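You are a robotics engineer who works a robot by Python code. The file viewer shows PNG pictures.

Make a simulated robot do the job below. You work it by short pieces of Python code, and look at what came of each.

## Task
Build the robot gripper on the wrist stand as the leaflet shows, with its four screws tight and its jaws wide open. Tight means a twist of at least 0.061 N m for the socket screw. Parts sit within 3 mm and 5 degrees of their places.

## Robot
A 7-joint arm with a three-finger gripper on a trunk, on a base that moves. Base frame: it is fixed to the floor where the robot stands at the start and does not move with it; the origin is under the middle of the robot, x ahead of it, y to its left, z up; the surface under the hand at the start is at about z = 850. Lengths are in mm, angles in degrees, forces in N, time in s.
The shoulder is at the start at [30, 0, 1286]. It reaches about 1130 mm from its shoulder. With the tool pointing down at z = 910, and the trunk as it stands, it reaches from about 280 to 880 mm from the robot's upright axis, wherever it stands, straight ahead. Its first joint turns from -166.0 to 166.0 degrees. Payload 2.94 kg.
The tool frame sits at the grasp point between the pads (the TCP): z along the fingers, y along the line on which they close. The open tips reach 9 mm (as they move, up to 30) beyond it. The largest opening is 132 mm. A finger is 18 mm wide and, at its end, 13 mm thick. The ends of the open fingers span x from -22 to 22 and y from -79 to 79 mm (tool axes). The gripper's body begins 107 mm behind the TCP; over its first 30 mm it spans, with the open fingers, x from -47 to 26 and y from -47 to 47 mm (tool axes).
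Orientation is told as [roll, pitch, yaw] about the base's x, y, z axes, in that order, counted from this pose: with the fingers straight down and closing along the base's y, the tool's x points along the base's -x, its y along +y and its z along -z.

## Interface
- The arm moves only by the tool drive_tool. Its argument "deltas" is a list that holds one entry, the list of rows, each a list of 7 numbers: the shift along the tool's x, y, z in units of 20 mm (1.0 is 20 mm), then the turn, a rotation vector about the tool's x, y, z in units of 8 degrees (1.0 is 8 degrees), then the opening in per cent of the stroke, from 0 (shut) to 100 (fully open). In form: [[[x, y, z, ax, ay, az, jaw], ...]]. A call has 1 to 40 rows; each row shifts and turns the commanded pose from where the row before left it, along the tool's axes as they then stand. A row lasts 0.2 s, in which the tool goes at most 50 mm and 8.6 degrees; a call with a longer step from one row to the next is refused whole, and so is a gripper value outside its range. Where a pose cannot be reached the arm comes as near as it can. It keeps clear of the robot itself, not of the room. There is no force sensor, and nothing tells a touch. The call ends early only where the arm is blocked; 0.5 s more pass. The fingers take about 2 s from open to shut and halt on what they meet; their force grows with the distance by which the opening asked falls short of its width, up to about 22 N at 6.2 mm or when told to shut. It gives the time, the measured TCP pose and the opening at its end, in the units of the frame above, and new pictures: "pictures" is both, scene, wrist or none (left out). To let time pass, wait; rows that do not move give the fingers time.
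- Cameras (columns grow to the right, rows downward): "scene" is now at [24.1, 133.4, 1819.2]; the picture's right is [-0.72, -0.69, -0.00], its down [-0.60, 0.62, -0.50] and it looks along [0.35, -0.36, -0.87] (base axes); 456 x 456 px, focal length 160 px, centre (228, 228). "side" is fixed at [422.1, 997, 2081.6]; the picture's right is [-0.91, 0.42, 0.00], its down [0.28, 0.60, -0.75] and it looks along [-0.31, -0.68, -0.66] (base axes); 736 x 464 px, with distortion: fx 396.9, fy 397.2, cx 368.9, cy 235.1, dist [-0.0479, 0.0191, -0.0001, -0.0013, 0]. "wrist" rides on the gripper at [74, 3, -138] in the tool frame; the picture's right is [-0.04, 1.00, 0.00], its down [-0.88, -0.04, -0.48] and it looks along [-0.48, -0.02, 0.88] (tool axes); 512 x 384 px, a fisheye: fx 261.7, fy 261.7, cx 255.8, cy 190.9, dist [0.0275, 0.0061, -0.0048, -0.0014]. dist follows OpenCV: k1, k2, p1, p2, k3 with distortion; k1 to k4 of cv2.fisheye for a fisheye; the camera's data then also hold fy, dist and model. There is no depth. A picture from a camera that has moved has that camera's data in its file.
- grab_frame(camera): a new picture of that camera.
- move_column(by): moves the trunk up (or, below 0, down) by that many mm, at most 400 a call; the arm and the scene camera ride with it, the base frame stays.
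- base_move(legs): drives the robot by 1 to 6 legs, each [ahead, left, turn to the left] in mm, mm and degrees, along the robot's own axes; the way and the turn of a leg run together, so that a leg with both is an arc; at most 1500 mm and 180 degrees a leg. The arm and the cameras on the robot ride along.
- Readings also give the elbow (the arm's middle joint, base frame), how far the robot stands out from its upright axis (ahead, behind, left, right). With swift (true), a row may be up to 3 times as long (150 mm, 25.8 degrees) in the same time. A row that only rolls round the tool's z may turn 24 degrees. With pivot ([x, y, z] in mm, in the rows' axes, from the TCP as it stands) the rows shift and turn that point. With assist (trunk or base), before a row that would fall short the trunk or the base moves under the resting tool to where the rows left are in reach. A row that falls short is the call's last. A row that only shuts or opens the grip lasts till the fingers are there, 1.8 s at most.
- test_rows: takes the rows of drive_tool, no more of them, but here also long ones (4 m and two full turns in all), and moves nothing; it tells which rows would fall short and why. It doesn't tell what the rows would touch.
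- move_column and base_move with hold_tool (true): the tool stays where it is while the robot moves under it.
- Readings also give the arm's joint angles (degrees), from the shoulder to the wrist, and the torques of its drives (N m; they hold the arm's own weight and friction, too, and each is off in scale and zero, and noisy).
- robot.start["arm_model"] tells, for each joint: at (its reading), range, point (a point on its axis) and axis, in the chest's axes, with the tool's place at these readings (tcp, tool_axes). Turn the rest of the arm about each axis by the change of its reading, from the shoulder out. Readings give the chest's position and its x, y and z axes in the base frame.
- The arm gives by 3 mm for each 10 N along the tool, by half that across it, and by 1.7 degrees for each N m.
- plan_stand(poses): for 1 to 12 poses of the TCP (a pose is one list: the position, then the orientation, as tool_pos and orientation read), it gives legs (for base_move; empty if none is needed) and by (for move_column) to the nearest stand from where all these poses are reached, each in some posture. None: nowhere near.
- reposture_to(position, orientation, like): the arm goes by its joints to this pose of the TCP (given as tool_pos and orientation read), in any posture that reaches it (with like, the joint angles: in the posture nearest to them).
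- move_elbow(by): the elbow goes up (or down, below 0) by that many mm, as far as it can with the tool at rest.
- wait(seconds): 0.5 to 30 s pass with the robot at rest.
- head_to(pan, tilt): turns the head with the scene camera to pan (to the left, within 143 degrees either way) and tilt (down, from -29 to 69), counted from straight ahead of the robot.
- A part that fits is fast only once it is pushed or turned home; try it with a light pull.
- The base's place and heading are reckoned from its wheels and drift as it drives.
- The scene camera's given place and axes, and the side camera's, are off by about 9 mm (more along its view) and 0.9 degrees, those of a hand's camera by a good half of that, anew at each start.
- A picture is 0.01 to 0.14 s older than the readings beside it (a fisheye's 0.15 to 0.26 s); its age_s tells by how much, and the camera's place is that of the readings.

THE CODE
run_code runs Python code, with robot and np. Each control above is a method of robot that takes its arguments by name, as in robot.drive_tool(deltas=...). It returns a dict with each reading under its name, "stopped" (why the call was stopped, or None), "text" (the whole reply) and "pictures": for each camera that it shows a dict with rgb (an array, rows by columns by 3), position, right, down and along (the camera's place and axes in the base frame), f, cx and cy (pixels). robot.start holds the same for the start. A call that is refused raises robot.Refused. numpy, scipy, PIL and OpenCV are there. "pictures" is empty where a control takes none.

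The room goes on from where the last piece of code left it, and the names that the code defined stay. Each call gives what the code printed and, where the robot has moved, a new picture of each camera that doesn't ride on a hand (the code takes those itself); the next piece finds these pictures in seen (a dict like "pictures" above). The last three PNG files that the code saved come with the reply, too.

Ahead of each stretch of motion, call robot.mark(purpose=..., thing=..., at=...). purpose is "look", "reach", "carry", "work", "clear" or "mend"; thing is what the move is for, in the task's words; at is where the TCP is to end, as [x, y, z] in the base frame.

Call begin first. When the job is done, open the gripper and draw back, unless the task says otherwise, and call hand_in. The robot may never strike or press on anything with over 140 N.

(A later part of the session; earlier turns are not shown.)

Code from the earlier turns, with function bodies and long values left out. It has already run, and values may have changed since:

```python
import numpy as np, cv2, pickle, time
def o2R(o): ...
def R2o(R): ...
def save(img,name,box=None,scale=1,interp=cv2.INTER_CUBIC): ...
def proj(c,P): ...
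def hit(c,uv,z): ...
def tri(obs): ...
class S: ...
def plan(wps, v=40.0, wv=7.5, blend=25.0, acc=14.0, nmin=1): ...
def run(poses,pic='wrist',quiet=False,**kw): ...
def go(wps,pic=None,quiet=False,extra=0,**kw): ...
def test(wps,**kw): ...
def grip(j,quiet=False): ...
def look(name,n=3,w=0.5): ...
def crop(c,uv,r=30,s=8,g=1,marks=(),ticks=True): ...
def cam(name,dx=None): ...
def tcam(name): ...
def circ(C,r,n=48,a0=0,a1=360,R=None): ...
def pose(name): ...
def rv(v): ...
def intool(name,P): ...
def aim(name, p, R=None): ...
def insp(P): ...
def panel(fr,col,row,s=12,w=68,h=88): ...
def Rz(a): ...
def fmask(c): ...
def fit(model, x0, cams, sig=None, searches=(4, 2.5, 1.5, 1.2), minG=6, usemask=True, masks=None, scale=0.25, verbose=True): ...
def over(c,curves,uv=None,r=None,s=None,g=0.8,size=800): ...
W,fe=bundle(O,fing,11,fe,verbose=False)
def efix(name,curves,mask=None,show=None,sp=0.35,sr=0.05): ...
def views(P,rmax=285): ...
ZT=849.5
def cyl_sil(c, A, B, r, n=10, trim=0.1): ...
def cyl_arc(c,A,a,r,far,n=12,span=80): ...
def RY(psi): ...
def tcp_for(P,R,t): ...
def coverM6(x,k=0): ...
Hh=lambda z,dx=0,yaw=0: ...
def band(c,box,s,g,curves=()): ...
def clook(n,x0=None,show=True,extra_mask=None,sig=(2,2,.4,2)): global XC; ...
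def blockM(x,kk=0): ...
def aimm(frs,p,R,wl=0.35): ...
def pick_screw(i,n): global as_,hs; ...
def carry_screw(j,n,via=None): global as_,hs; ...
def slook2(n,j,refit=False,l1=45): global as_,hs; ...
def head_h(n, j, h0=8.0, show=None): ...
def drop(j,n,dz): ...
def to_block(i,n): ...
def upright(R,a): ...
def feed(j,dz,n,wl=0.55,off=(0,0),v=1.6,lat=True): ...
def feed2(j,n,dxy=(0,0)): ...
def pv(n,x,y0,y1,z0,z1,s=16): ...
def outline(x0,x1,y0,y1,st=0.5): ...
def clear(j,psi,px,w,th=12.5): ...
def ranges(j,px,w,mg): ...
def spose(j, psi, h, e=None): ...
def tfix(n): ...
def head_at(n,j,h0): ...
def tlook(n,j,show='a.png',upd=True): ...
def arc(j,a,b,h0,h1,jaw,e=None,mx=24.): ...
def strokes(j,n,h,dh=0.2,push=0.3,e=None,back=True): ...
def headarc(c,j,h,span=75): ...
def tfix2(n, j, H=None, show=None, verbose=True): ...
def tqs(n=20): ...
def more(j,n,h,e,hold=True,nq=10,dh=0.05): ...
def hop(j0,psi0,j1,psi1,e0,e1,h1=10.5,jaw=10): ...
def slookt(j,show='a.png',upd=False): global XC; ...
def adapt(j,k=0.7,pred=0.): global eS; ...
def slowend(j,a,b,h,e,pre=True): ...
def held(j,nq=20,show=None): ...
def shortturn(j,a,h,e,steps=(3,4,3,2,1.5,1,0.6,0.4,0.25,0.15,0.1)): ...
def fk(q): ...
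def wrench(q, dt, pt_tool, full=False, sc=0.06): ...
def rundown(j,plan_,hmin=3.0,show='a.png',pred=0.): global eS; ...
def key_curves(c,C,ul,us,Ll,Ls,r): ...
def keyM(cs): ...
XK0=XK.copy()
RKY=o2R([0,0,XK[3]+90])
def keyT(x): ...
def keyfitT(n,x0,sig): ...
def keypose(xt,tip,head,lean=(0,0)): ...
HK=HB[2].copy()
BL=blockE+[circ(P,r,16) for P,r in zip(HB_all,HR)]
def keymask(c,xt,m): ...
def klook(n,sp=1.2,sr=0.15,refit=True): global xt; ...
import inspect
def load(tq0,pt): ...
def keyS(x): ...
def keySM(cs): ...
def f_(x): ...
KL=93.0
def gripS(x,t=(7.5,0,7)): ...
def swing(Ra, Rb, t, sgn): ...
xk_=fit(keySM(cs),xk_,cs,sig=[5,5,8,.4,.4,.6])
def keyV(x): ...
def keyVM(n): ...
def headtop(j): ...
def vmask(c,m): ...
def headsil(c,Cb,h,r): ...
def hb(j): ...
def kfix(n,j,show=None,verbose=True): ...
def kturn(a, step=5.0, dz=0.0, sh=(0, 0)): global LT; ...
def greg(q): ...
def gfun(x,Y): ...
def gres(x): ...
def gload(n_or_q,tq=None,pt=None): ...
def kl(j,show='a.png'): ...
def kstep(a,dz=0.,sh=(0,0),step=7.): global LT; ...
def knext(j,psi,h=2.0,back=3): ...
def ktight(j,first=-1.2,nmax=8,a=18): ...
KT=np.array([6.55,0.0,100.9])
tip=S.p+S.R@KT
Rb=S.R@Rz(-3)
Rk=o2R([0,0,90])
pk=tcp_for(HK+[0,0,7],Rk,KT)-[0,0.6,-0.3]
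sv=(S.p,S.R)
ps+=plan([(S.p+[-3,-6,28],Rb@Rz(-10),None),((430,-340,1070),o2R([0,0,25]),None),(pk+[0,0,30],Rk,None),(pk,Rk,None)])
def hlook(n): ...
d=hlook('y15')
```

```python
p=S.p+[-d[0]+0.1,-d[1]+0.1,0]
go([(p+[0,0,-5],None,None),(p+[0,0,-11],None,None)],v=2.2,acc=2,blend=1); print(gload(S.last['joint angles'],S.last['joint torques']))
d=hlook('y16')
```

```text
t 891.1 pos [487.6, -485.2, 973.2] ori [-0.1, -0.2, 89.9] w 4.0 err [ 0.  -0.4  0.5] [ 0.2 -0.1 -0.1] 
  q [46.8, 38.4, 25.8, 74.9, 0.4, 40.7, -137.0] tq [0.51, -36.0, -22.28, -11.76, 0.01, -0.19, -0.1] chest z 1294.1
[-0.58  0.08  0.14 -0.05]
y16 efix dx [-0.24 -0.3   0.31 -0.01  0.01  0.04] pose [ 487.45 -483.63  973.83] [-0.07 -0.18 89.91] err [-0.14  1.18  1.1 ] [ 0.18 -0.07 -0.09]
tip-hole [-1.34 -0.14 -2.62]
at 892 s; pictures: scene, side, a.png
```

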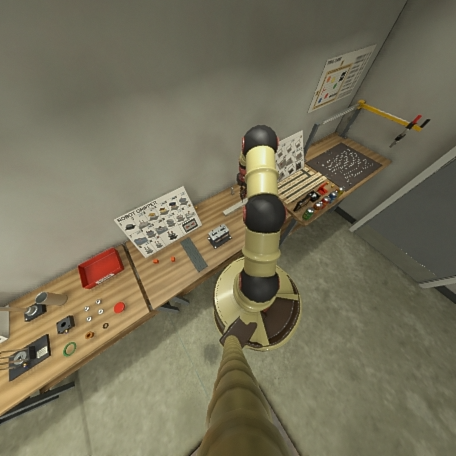

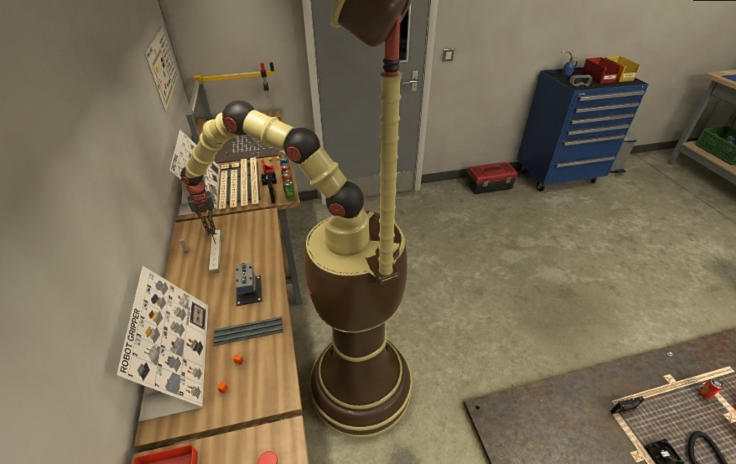

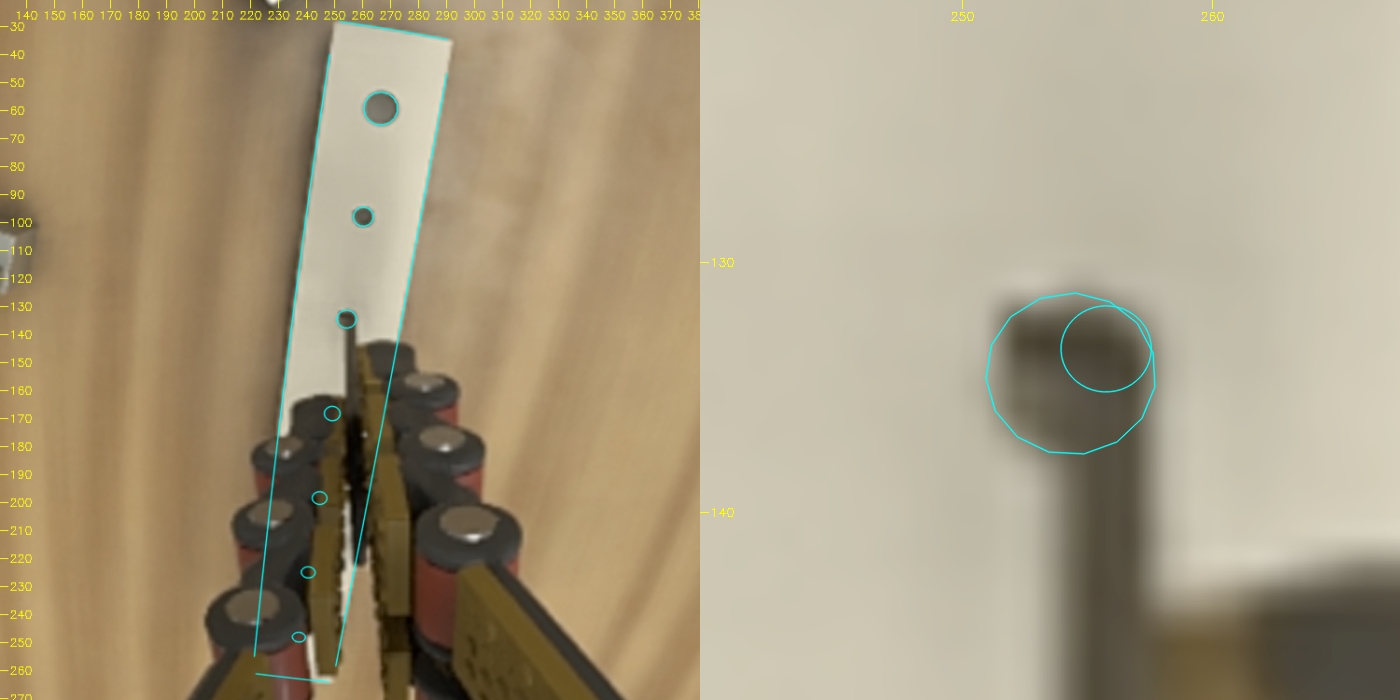

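```python
p0=S.p+[0.6,0,-6.7]; piv=HK+[0,0,-5]-[0.3,1.1,1.0]; Q=rv([-9,0,0]); p1=piv+Q@(p0-piv); R1=Q@S.R
go([(p0,None,None),(p1,R1,None)],v=4,acc=3,blend=2,wv=2.5); print(gload(S.last['joint angles'],S.last['joint torques']))
robot.mark(purpose='clear',thing='hex key',at=list(p1-R1[:,2]*45))
grip(20)
go([(S.p-S.R[:,2]*45+[0,4,0],None,None)],v=18,acc=7)
c=look('y17'); efix('y17',BL,fmask(cam('y17')),sp=1.2,sr=.15); cs=[cam('y17')]
xk2=fit(keySM(cs),xk_,cs,sig=[2,5,8,.3,.3,.2]); save(over(cs[0],keySM(cs)(xk2,0),size=800),'a.png'); print(keyS(xk2))
```

```text
t 893.1 pos [488.9, -468.9, 964.4] ori [0.0, 8.7, 90.0] w 4.0 err [0.7 0.9 0.5] [0.3 0.  0. ] 
  q [43.1, 34.0, 29.9, 79.9, -12.4, 30.4, -122.7] tq [-0.98, -34.29, -22.12, -11.07, -0.08, 0.03, 0.06] chest z 1294.5
[ 0.11 -1.35 -1.52  0.04]
t 894.1 pos [488.9, -468.4, 964.5] ori [-0.2, 9.0, 90.0] w 26.0 err [0.7 1.4 0.6] [ 0.   -0.2   0.03] 
  q [43.1, 33.7, 30.1, 80.2, -12.7, 29.9, -122.4] tq [0.07, -33.82, -22.48, -10.14, -0.07, -0.26, -0.02] chest z 1294.5
t 895.5 pos [488.0, -456.4, 1009.2] ori [-0.1, 8.9, 90.1] w 26.0 err [-0.2  2.4  0.9] [ 0.1  -0.1   0.12] 
  q [42.4, 28.4, 29.2, 83.0, -11.5, 33.5, -123.0] tq [0.28, -32.52, -21.77, -11.07, -0.11, -0.17, -0.05] chest z 1287.9
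y17 efix dx [ 0.56 -0.13 -0.17 -0.03 -0.01  0.04] pose [ 488.14 -456.87 1008.5 ] [-0.15  8.81 89.99] err [-0.04  1.89  0.15] [ 0.19 -0.15  0.01]
fit [-12.33  -0.43   0.1    0.25  -0.25  88.35] sd [0.31 0.12 0.31 0.1  0.3  0.2 ] n 72 inl 0.97 med 0.21
(array([ 488.5 , -471.11,  956.84]), array([ 0.01, -0.21, -0.98]), array([-0.  ,  0.98, -0.21]))
at 896 s; pictures: scene, side, a.png
```

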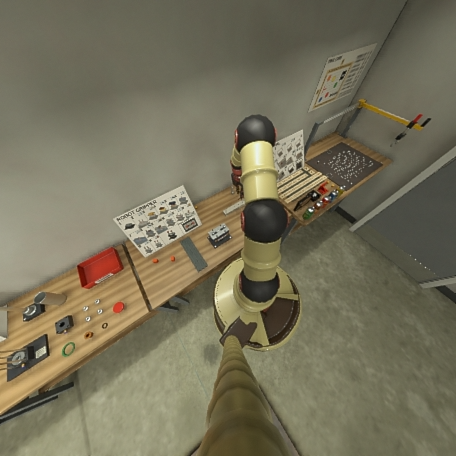

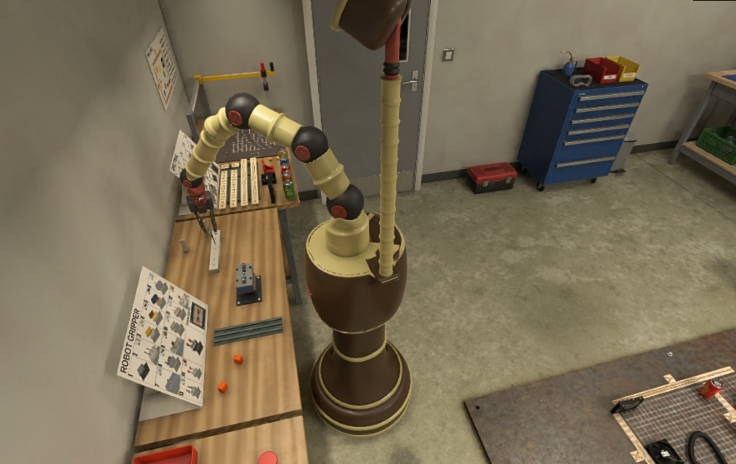

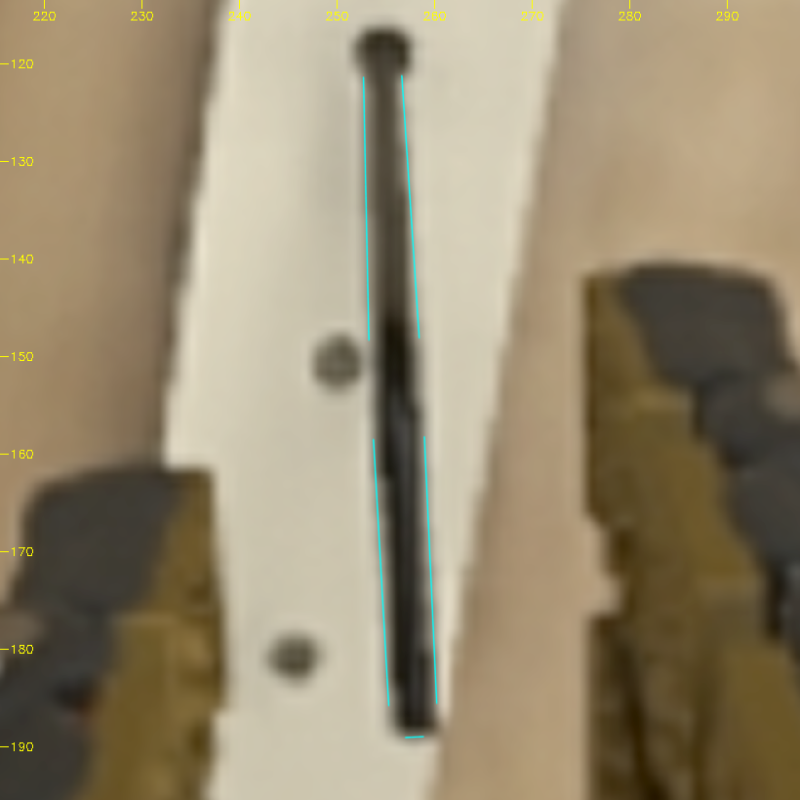

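```python
def gripT(xw,xt):
    C,ul,us=keyS(xw); Bw=np.stack([us,np.cross(ul,us),ul],1); Ct,ult,ust=keyT(xt); Bt=np.stack([ust,np.cross(ult,ust),ult],1)
    R=Bw@Bt.T; return C-R@Ct,R
xt=np.array([-16,0,23.8,17.5,0.]); pg,Rg=gripT(xk2,xt); print(pg,R2o(Rg)); ph=pg-Rg[:,2]*24
R_=S.R.copy(); print(swing(R_,Rg,(1,1),1)[1])
wps=[(S.p+[-6,0,16],swing(R_,Rg,(.03,.12),1)[0],None),((470,-457,1028),swing(R_,Rg,(.22,.38),1)[0],None),((438,-457,1025),swing(R_,Rg,(.58,.72),1)[0],None),(ph+[-8,0,25],swing(R_,Rg,(.92,.98),1)[0],15),(ph,Rg,15)]
ps=plan(wps); print(len(ps)); test(wps)
Ck,ulk,usk=keyS(xk2); KP=np.vstack([Ck+usk*t for t in range(0,34,3)]+[Ck+ulk*t for t in range(0,90,3)])
def clear(p,R,w,P):
    X=(P-p)@R; out=[]
    for lo,hi in(([-9,-w/2-21,-100],[9,-w/2,29]),([-22,w/2,-100],[22,w/2+21,29])):
        out.append(np.linalg.norm(np.maximum(0,np.maximum(np.array(lo)-X,X-np.array(hi))),axis=1).min())
    return min(out)
print([round(clear(p,R,26,KP)) for p,R,j in ps])
robot.mark(purpose='reach',thing='hex key',at=list(pg))
go(wps)
c=look('y18'); efix('y18',BL,fmask(cam('y18')),sp=1.2,sr=.15); cs=[cam('y17'),cam('y18')]
xk2=fit(keySM(cs),xk2,cs,sig=[2,5,8,.3,.3,.2]); save(over(cs[1],keySM(cs)(xk2,1),size=800),'a.png'); print(keyS(xk2))
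```

```text
[ 465.73 -454.01  960.25] [ 72.92 -12.33 -89.95]
177.4840209415067
28
every row is in reach
[28, 32, 36, 41, 42, 43, 44, 45, 46, 46, 47, 48, 48, 49, 50, 51, 53, 55, 56, 53, 50, 46, 43, 40, 38, 35, 26, 23]
t 902.1 pos [443.7, -450.1, 967.5] ori [73.1, -12.3, -90.0] w 19.8 err [0.9 2.4 0.4] [ 0.03 -0.18 -0.02] 
  q [70.3, 26.9, 66.7, 73.2, 109.2, 68.8, -89.9] tq [-0.12, -28.28, -18.55, -7.02, 0.42, 2.5, -0.04] chest z 1293.2
y18 efix dx [-0.37  0.38 -0.86 -0.04  0.03  0.1 ] pose [ 442.64 -449.85  967.34] [ 73.   -12.28 -89.89] err [-0.15  2.68  0.2 ] [ 0.05 -0.08  0.07]
fit [-12.65  -0.36   0.16   0.21  -0.21  88.27] sd [0.1  0.11 0.28 0.1  0.12 0.08] n 120 inl 0.98 med 0.18
(array([ 488.57, -470.61,  956.66]), array([ 0.01, -0.22, -0.98]), array([-0.  ,  0.98, -0.22]))
at 903 s; pictures: scene, side, a.png
```

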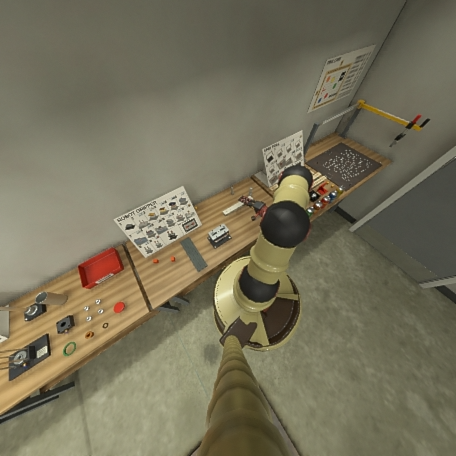

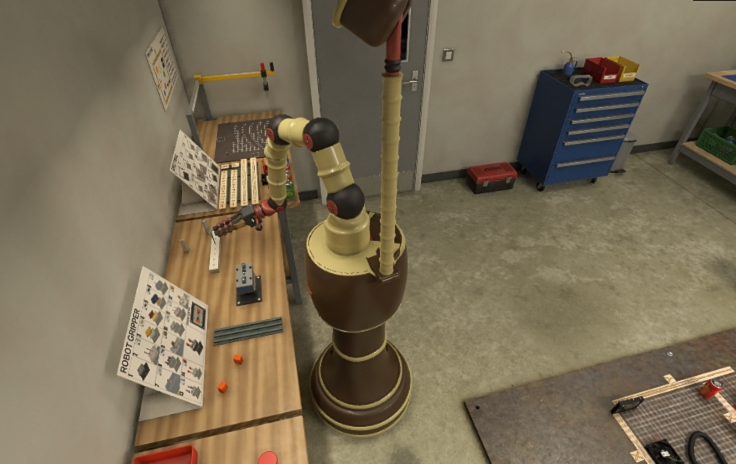

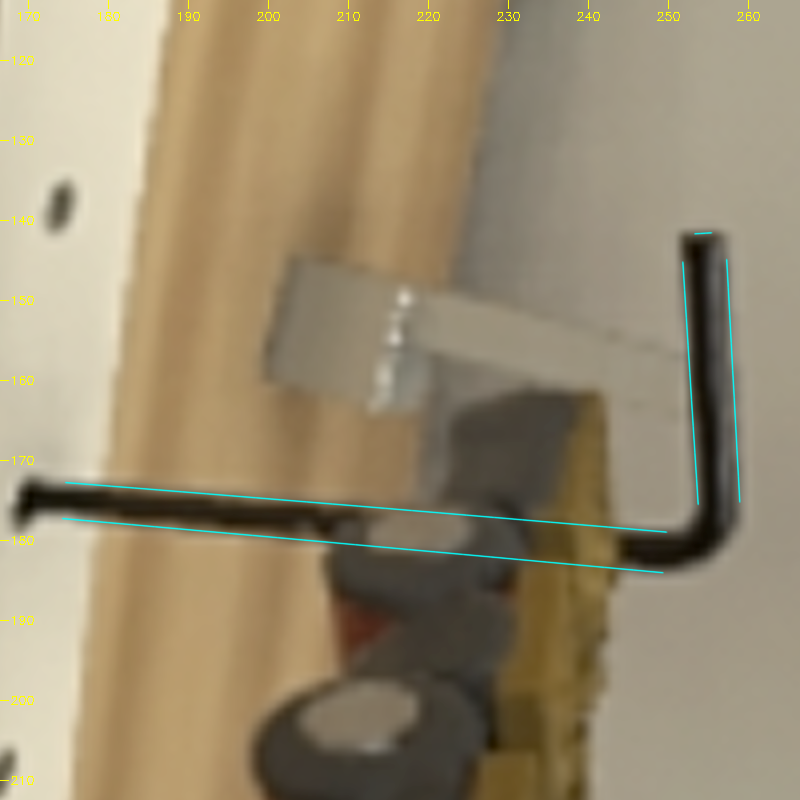

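```python
pg,Rg=gripT(xk2,xt); pc,Rc=aim('y18',pg,Rg)
go([(pc-Rg[:,2]*12,Rc,11),(pc,Rc,11)],v=8,acc=5)
c=look('y19'); efix('y19',BL,fmask(cam('y19')),sp=1.2,sr=.15); C,ul,us=keyS(xk2); P,R_=pose('y19'); Ct=intool('y19',C); print(Ct,R_.T@ul,R_.T@us)
cs=[cam('y19')]; save(over(cs[0],keySM(cs)(xk2,0),size=800),'a.png')
```

```text
t 903.8 pos [465.6, -454.2, 958.6] ori [72.4, -12.5, -89.8] w 14.4 err [-0.3  2.  -1.2] [0.2  0.33 0.05] 
  q [67.8, 28.9, 65.9, 71.0, 111.2, 67.4, -89.4] tq [0.55, -29.29, -17.37, -6.57, 0.67, 2.49, 0.04] chest z 1293.2
y19 efix dx [-0.59  0.18  0.7  -0.08  0.01  0.12] pose [ 465.74 -453.97  959.  ] [ 72.49 -12.52 -89.71] err [-0.21  2.22 -0.81] [0.17 0.25 0.16]
[-15.85   1.2   23.48] [-0.   -0.95  0.31] [ 1. -0.  0.]
at 904 s; pictures: scene, side, a.png
```

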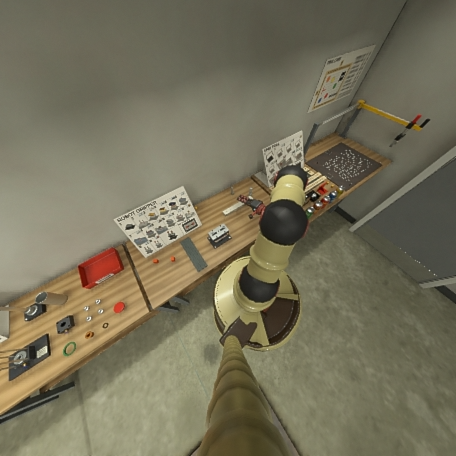

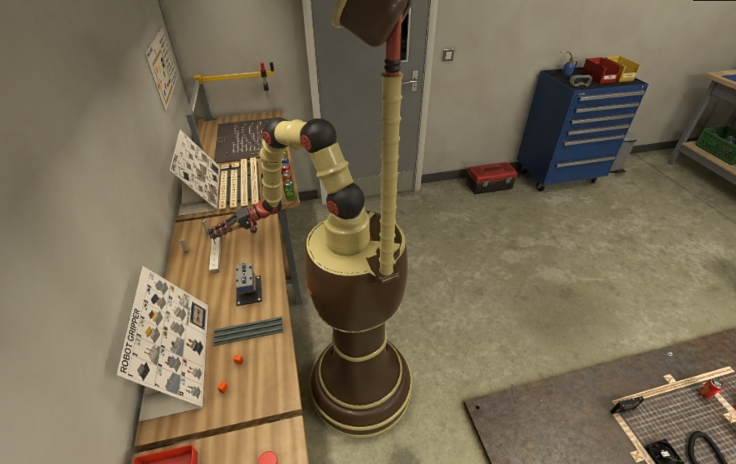

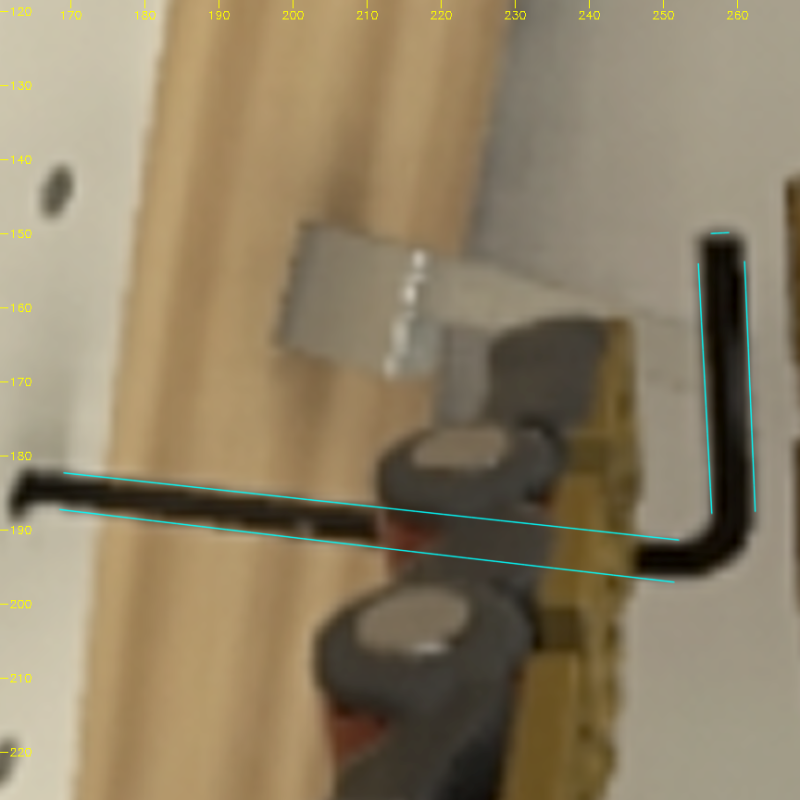

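```python
run([(S.p+S.R[:,1]*1.5,S.R,6)],pic=None,quiet=True); grip(0); print(gload(S.last['joint angles'],S.last['joint torques'],[0,0,24]))
print(XK0,R2o(RKY))
robot.mark(purpose='carry',thing='hex key',at=[647,-327,878])
go([(S.p-ul*22,None,None)],v=7,acc=3)
look('y20'); xt,L=keyfitT('y20',np.array([-15.9,0,23.5,18,0.]),[.5,.3,.5,5,.5]); save(over(tcam('y20'),L,size=900),'a.png')
```

```text
t 906.0 pos [466.3, -454.0, 960.5] ori [72.7, -12.7, -89.8] w 4.3 err [-0.1  1.9 -0.7] [-0.    0.04  0.12] 
  q [67.7, 28.8, 66.0, 71.0, 111.5, 67.5, -89.6] tq [0.26, -29.1, -18.23, -7.06, 0.56, 2.34, 0.04] chest z 1293.2
[-0.33  1.15  0.55 -0.2 ]
[ 663.28 -328.12  851.56  -94.68   92.26   33.32    2.2 ] [ 0.    0.   -4.68]
t 907.4 pos [468.2, -449.4, 982.0] ori [72.7, -12.7, -89.8] w 3.9 err [ 1.9  1.7 -0.7] [-0.    0.04  0.12] 
  q [67.5, 25.1, 66.0, 73.7, 111.4, 67.1, -88.8] tq [0.19, -27.08, -18.56, -6.53, 0.57, 2.49, 0.03] chest z 1293.2
fit [-16.58  -0.1   23.13  17.53   0.26] sd [0.18 0.11 0.47 0.25 0.29] n 18 inl 0.67 med 0.08
at 908 s; pictures: scene, side, a.png
```

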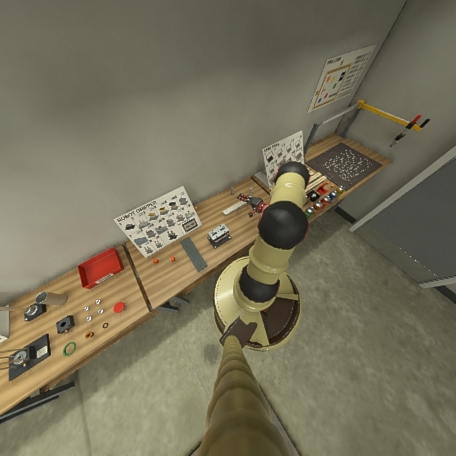

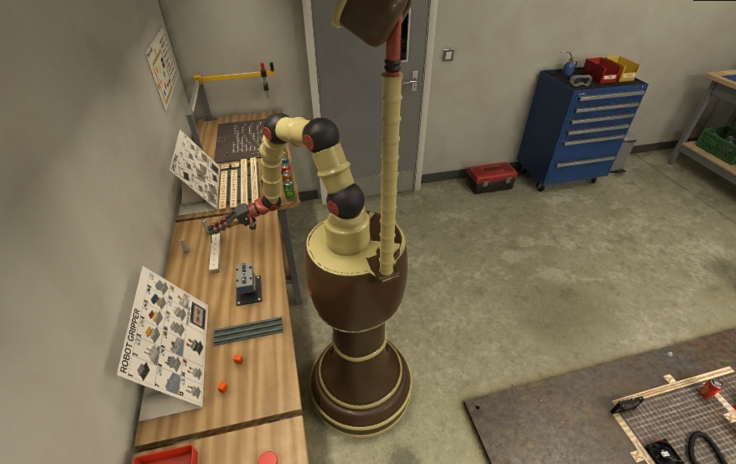

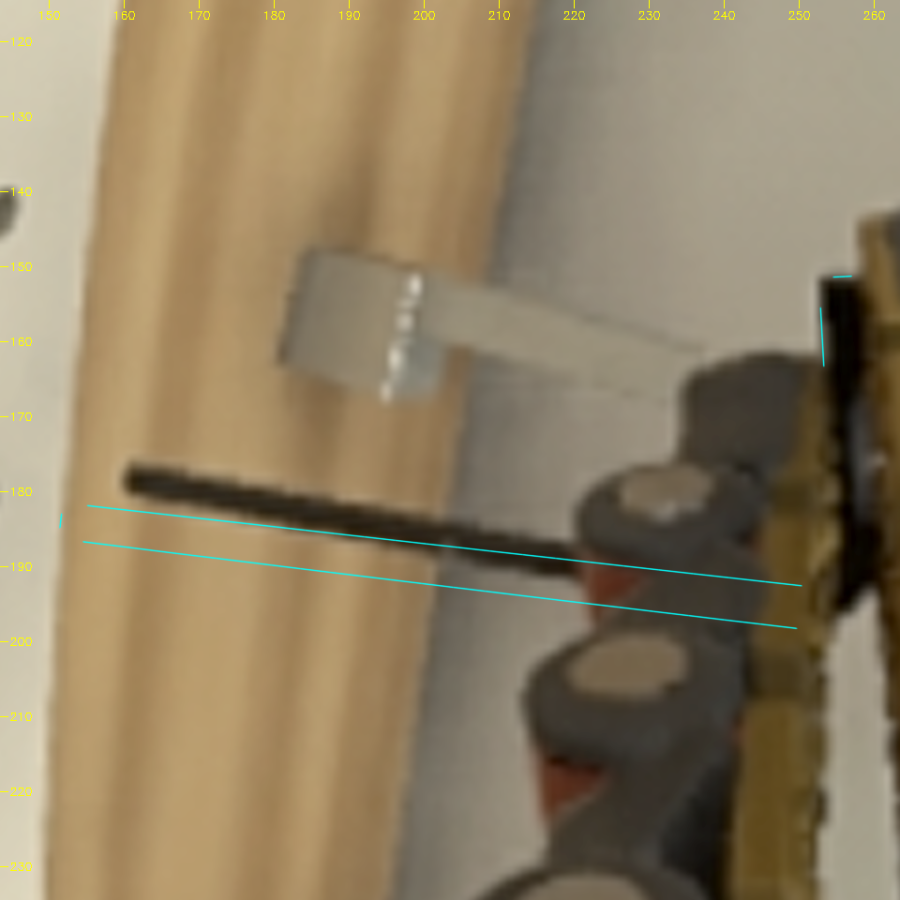

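```python
xt,L=keyfitT('y20',np.array([-16.2,0,23.4,28,0.]),[.5,.3,.5,5,.5]); Ct,ult,ust=keyT(xt)
pl=np.array([XK0[0],XK0[1],0])-RKY@np.array([Ct[0],Ct[1],0]); pl[2]=878.3; print(pl)
R_=S.R.copy(); print(swing(R_,RKY,(1,1),-1)[1])
wps=[(S.p+[5,5,35],swing(R_,RKY,(.1,.05),-1)[0],None),((540,-400,1030),swing(R_,RKY,(.55,.5),-1)[0],None),(pl+[-15,-5,110],swing(R_,RKY,(1,1),-1)[0],None),(pl+[0,0,58],RKY,None)]
ps=plan(wps,v=30,wv=6); test(wps,v=30,wv=6)
for p,R,j in ps[::2]: print(p,p+R@(Ct+KL*ult))
go(wps,v=30,wv=6)
c=look('y21'); xt,L=keyfitT('y21',xt,[.5,.3,.5,5,.5]); save(c['rgb'],'a.png',scale=2)
```

```text
fit [-16.78  -0.13  23.22  24.84  -0.33] sd [0.17 0.15 0.44 0.21 0.18] n 39 inl 0.97 med 0.18
[ 646.56 -326.62  878.3 ]
-75.87936528590654
every row is in reach
[ 467.91 -449.4   994.29] [ 498.59 -489.16  900.52]
[ 479.75 -440.36 1019.2 ] [ 498.11 -486.96  925.36]
[ 496.87 -428.9  1022.27] [ 506.69 -483.8   931.69]
[ 513.98 -417.44 1025.33] [ 516.73 -480.94  940.05]
[ 531.09 -405.97 1028.4 ] [ 528.51 -478.05  950.23]
[ 550.32 -392.29 1025.3 ] [ 546.69 -470.26  953.04]
[ 571.85 -376.21 1015.49] [ 570.87 -457.07  946.4 ]
[ 593.39 -360.13 1005.69] [ 595.84 -443.32  939.45]
[ 614.93 -344.04  995.88] [ 621.48 -428.9   932.08]
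[ 635.12 -330.64  974.47] [ 645.17 -416.27  912.19]
[ 646.56 -326.62  936.3 ] [ 656.62 -412.25  874.02]
t 912.6 pos [648.6, -324.1, 935.8] ori [0.2, -0.1, -4.8] w 3.9 err [ 2.   2.5 -0.5] [ 0.19 -0.12 -0.12] 
  q [27.8, 48.1, 17.8, 73.1, 0.4, 40.6, -23.4] tq [0.32, -38.39, -22.23, -11.1, 0.01, -0.12, -0.02] chest z 1290.9
fit [-16.67  -0.16  23.18  24.94  -0.42] sd [0.21 0.11 0.47 0.5  0.49] n 15 inl 0.73 med 0.10
at 913 s; pictures: scene, side, a.png
```

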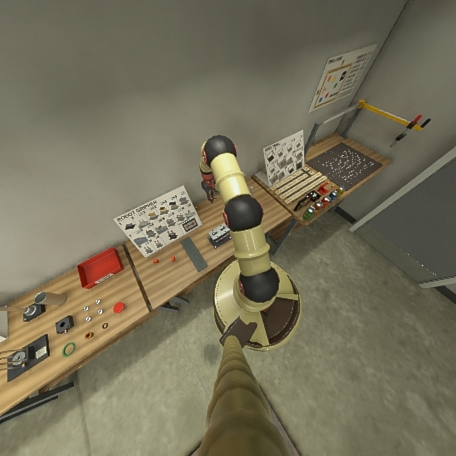

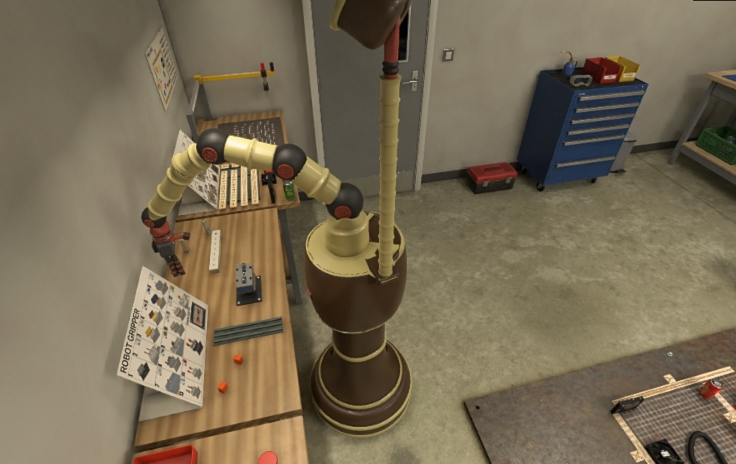

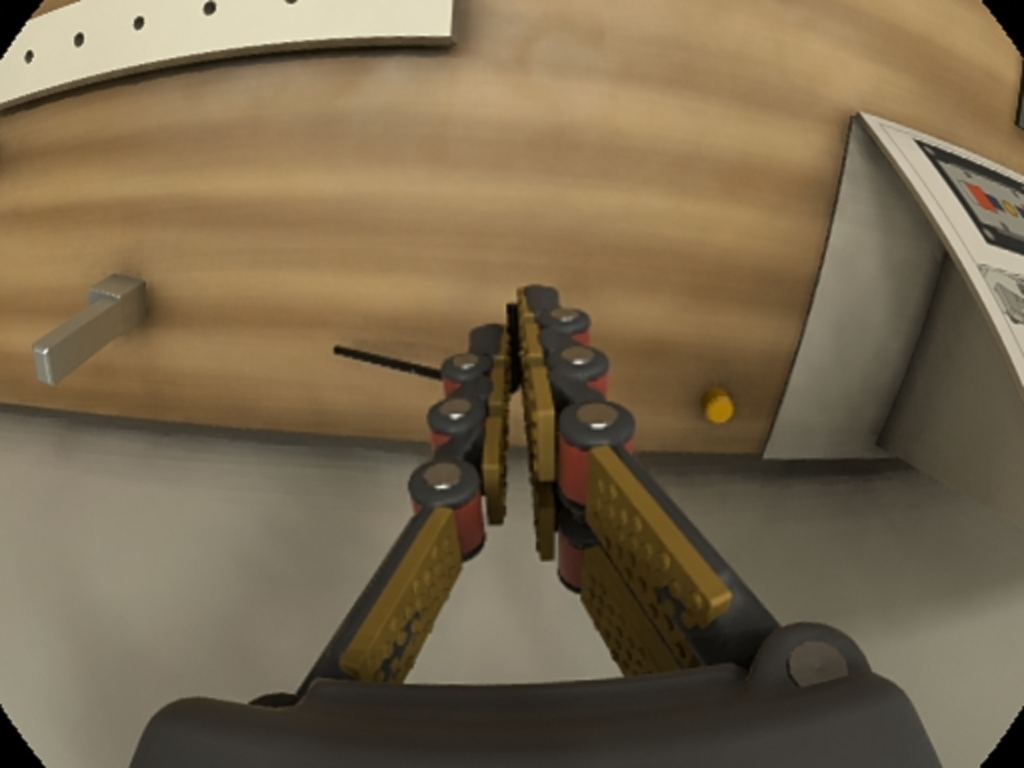

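```python
p=pl+[-1.5,-2.3,0]; p[2]=879.0
go([(p+[0,0,6],None,None),(p,None,None)],v=7,acc=2.5); f=gload(S.last['joint angles'],S.last['joint torques'],[0,0,27]); print(f)
c=look('y22'); print(pose('y22')[0],gload('y22',pt=[0,0,27])); save(c['rgb'],'a.png',scale=2)
```

```text
t 915.6 pos [645.6, -326.7, 878.3] ori [0.1, -0.1, -4.8] w 4.1 err [ 0.5  2.2 -0.7] [ 0.09 -0.11 -0.12] 
  q [28.1, 53.2, 19.0, 70.2, 0.4, 37.2, -23.6] tq [-0.17, -40.13, -21.83, -10.59, -0.17, -0.05, -0.01] chest z 1290.9
[ 0.2   0.3  -0.61 -0.05]
[ 645.93 -326.33  878.24] [-0.04 -0.38 -1.09 -0.03]
at 916 s; pictures: scene, side, a.png
```

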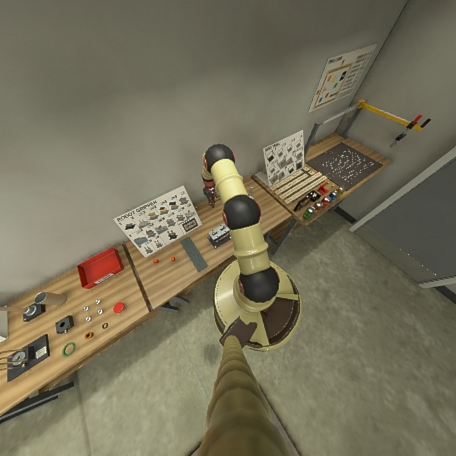

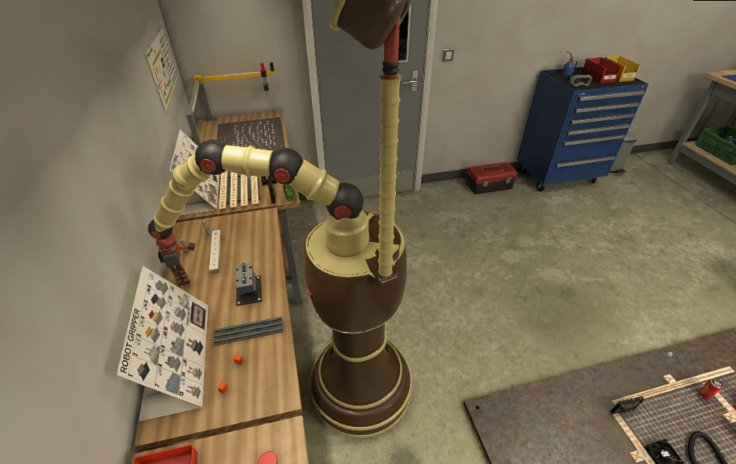

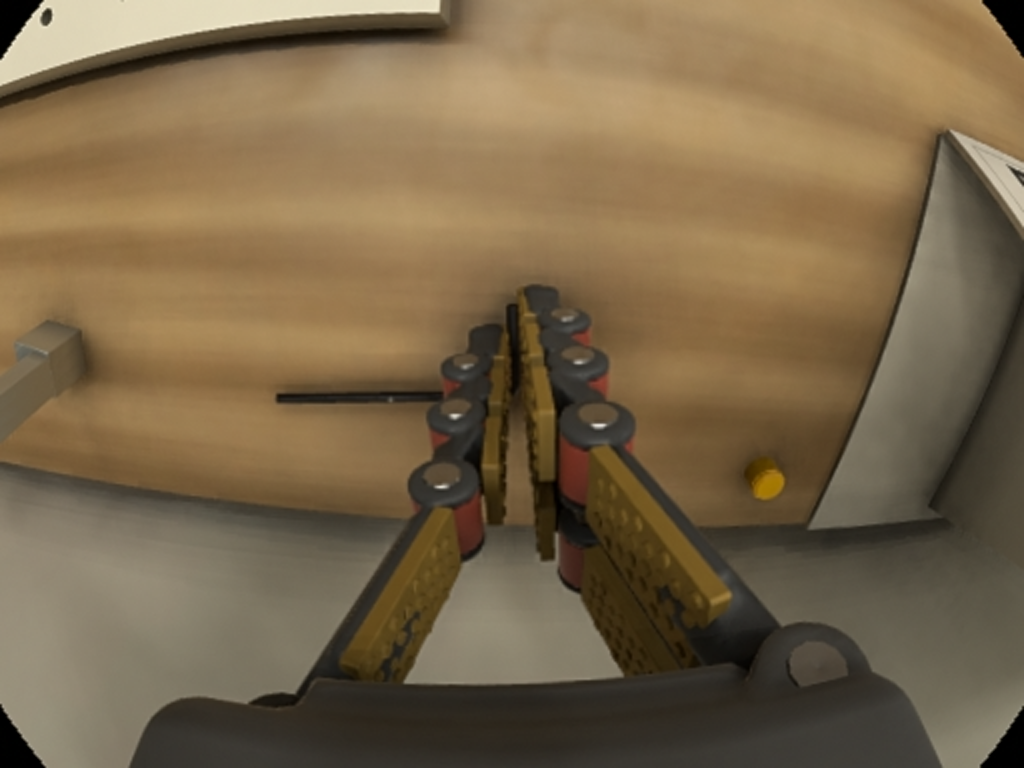

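```python
print(ZT,views(W['cap'])[:12])
for n in ('y21','y22'): efix(n,BL,fmask(cam(n)),sp=.5,sr=.06)
ns=[n for d,n in views(W['cap'])[:8]]
def capM(cs):
    def M(x,k):
        c=cs[k]; B=np.array([x[0],x[1],x[4]]); T=np.array([x[0],x[1],x[3]]); a=np.array([0,0,1.])
        return [circ(T,x[2],28)]+cyl_sil(c,B,T,x[2],6,0.15)+[cyl_arc(c,B,a,x[2],False,12,80)]
    return M
cs=[cam(n) for n in ns]
xc=fit(capM(cs),[719.7,-226.7,7.2,860,849.8],cs,sig=[3,3,1,4,.3])
save(np.vstack([np.hstack([crop(cs[k],proj(cs[k],[xc[0],xc[1],855]),18,10,0.8,[proj(cs[k],q) for q in capM(cs)(xc,k)]) for k in range(i,i+4)]) for i in(0,4)]),'a.png')
save(np.hstack([crop(cs[k],proj(cs[k],[xc[0],xc[1],855]),18,10,0.8) for k in range(4)]),'b.png')
save(panel('l2',0,0)*0+0 if False else cam('y22')['rgb'],'c.png',scale=1)
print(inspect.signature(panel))
```

```text
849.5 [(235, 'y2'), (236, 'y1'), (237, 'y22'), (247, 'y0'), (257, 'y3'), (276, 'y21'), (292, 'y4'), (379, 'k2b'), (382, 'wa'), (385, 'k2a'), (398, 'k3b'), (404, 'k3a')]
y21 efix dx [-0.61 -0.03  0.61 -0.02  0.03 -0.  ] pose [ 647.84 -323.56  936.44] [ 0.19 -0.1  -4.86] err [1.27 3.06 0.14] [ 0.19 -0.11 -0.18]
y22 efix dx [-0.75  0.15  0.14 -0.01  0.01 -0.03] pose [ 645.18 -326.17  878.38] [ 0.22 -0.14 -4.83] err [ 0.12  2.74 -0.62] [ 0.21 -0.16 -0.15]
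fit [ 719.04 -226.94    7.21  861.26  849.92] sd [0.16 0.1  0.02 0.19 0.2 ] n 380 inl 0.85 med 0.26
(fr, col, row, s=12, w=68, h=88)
at 916 s; pictures: a.png, b.png, c.png
```

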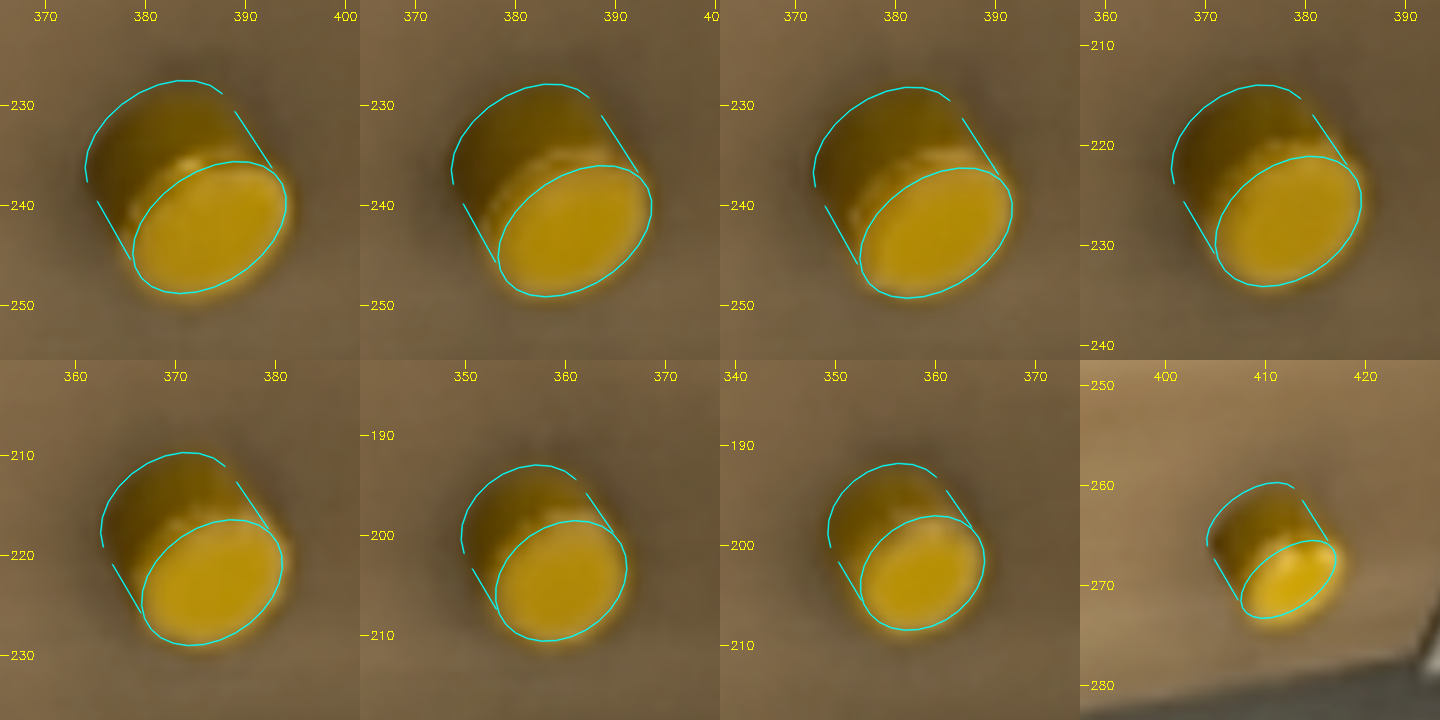

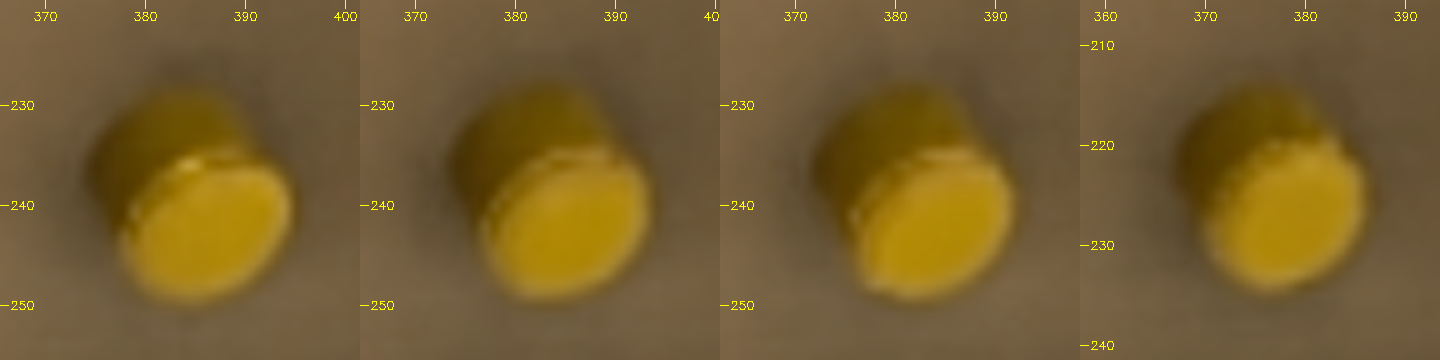

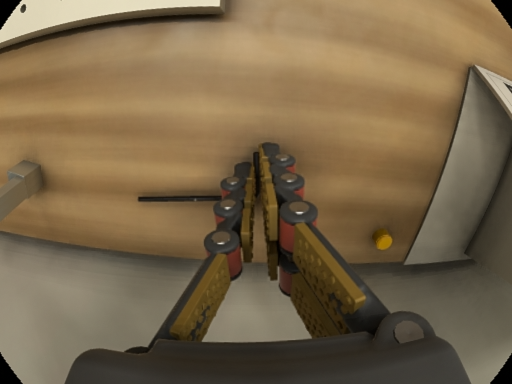

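```python
c=cam('y22'); c1=cam('y21')
for nme,(a,b) in dict(front=((473.5,65.5),(429,56.5)),back=((404.5,264),(382,229.5)),backtop=((466,254),(438,221))).items():
    print(nme,tri([(c,a),(c1,b)]),hit(c,a,849.7),hit(c1,b,849.7), insp(hit(c,a,849.7)))
for uv in((100,247),(200,259),(330,262)): print('wall',hit(c,uv,849.7),insp(hit(c,uv,849.7)))
save(np.hstack([crop(c,(440,170),110,3,0.7),crop(c1,(440,170),110,3,0.7)]),'a.png')
save(cam('l2')['rgb'],'b.png',scale=2.5); save(cam('l1')['rgb'],'c.png',scale=2.5)
```

```text
front (array([ 575.59, -151.97,  849.87]), [array([-0.02,  0.18]), array([ 0.01, -0.15])]) [ 575.46 -151.78  849.7 ] [ 575.73 -151.86  849.7 ] [158.    48.45 -51.89]
back (array([ 769.49, -187.84,  846.78]), [array([-0.19,  0.13]), array([ 0.16, -0.12])]) [ 765.87 -189.91  849.7 ] [ 767.07 -189.69  849.7 ] [352.2   48.82 -51.89]
backtop (array([ 757.3 , -120.26,  864.49]), [array([ 0.03, -0.02]), array([-0.02,  0.02])]) [ 775.84 -100.85  849.7 ] [ 770.44 -106.38  849.7 ] [344.31 138.09 -51.89]
wall [ 700.2 -483.4  849.7] [ 346.02 -251.86  -51.89]
wall [ 721.59 -386.72  849.7 ] [ 347.81 -152.86  -51.89]
wall [ 743.1  -271.75  849.7 ] [346.1  -35.91 -51.89]
at 916 s; pictures: a.png, b.png, c.png
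```

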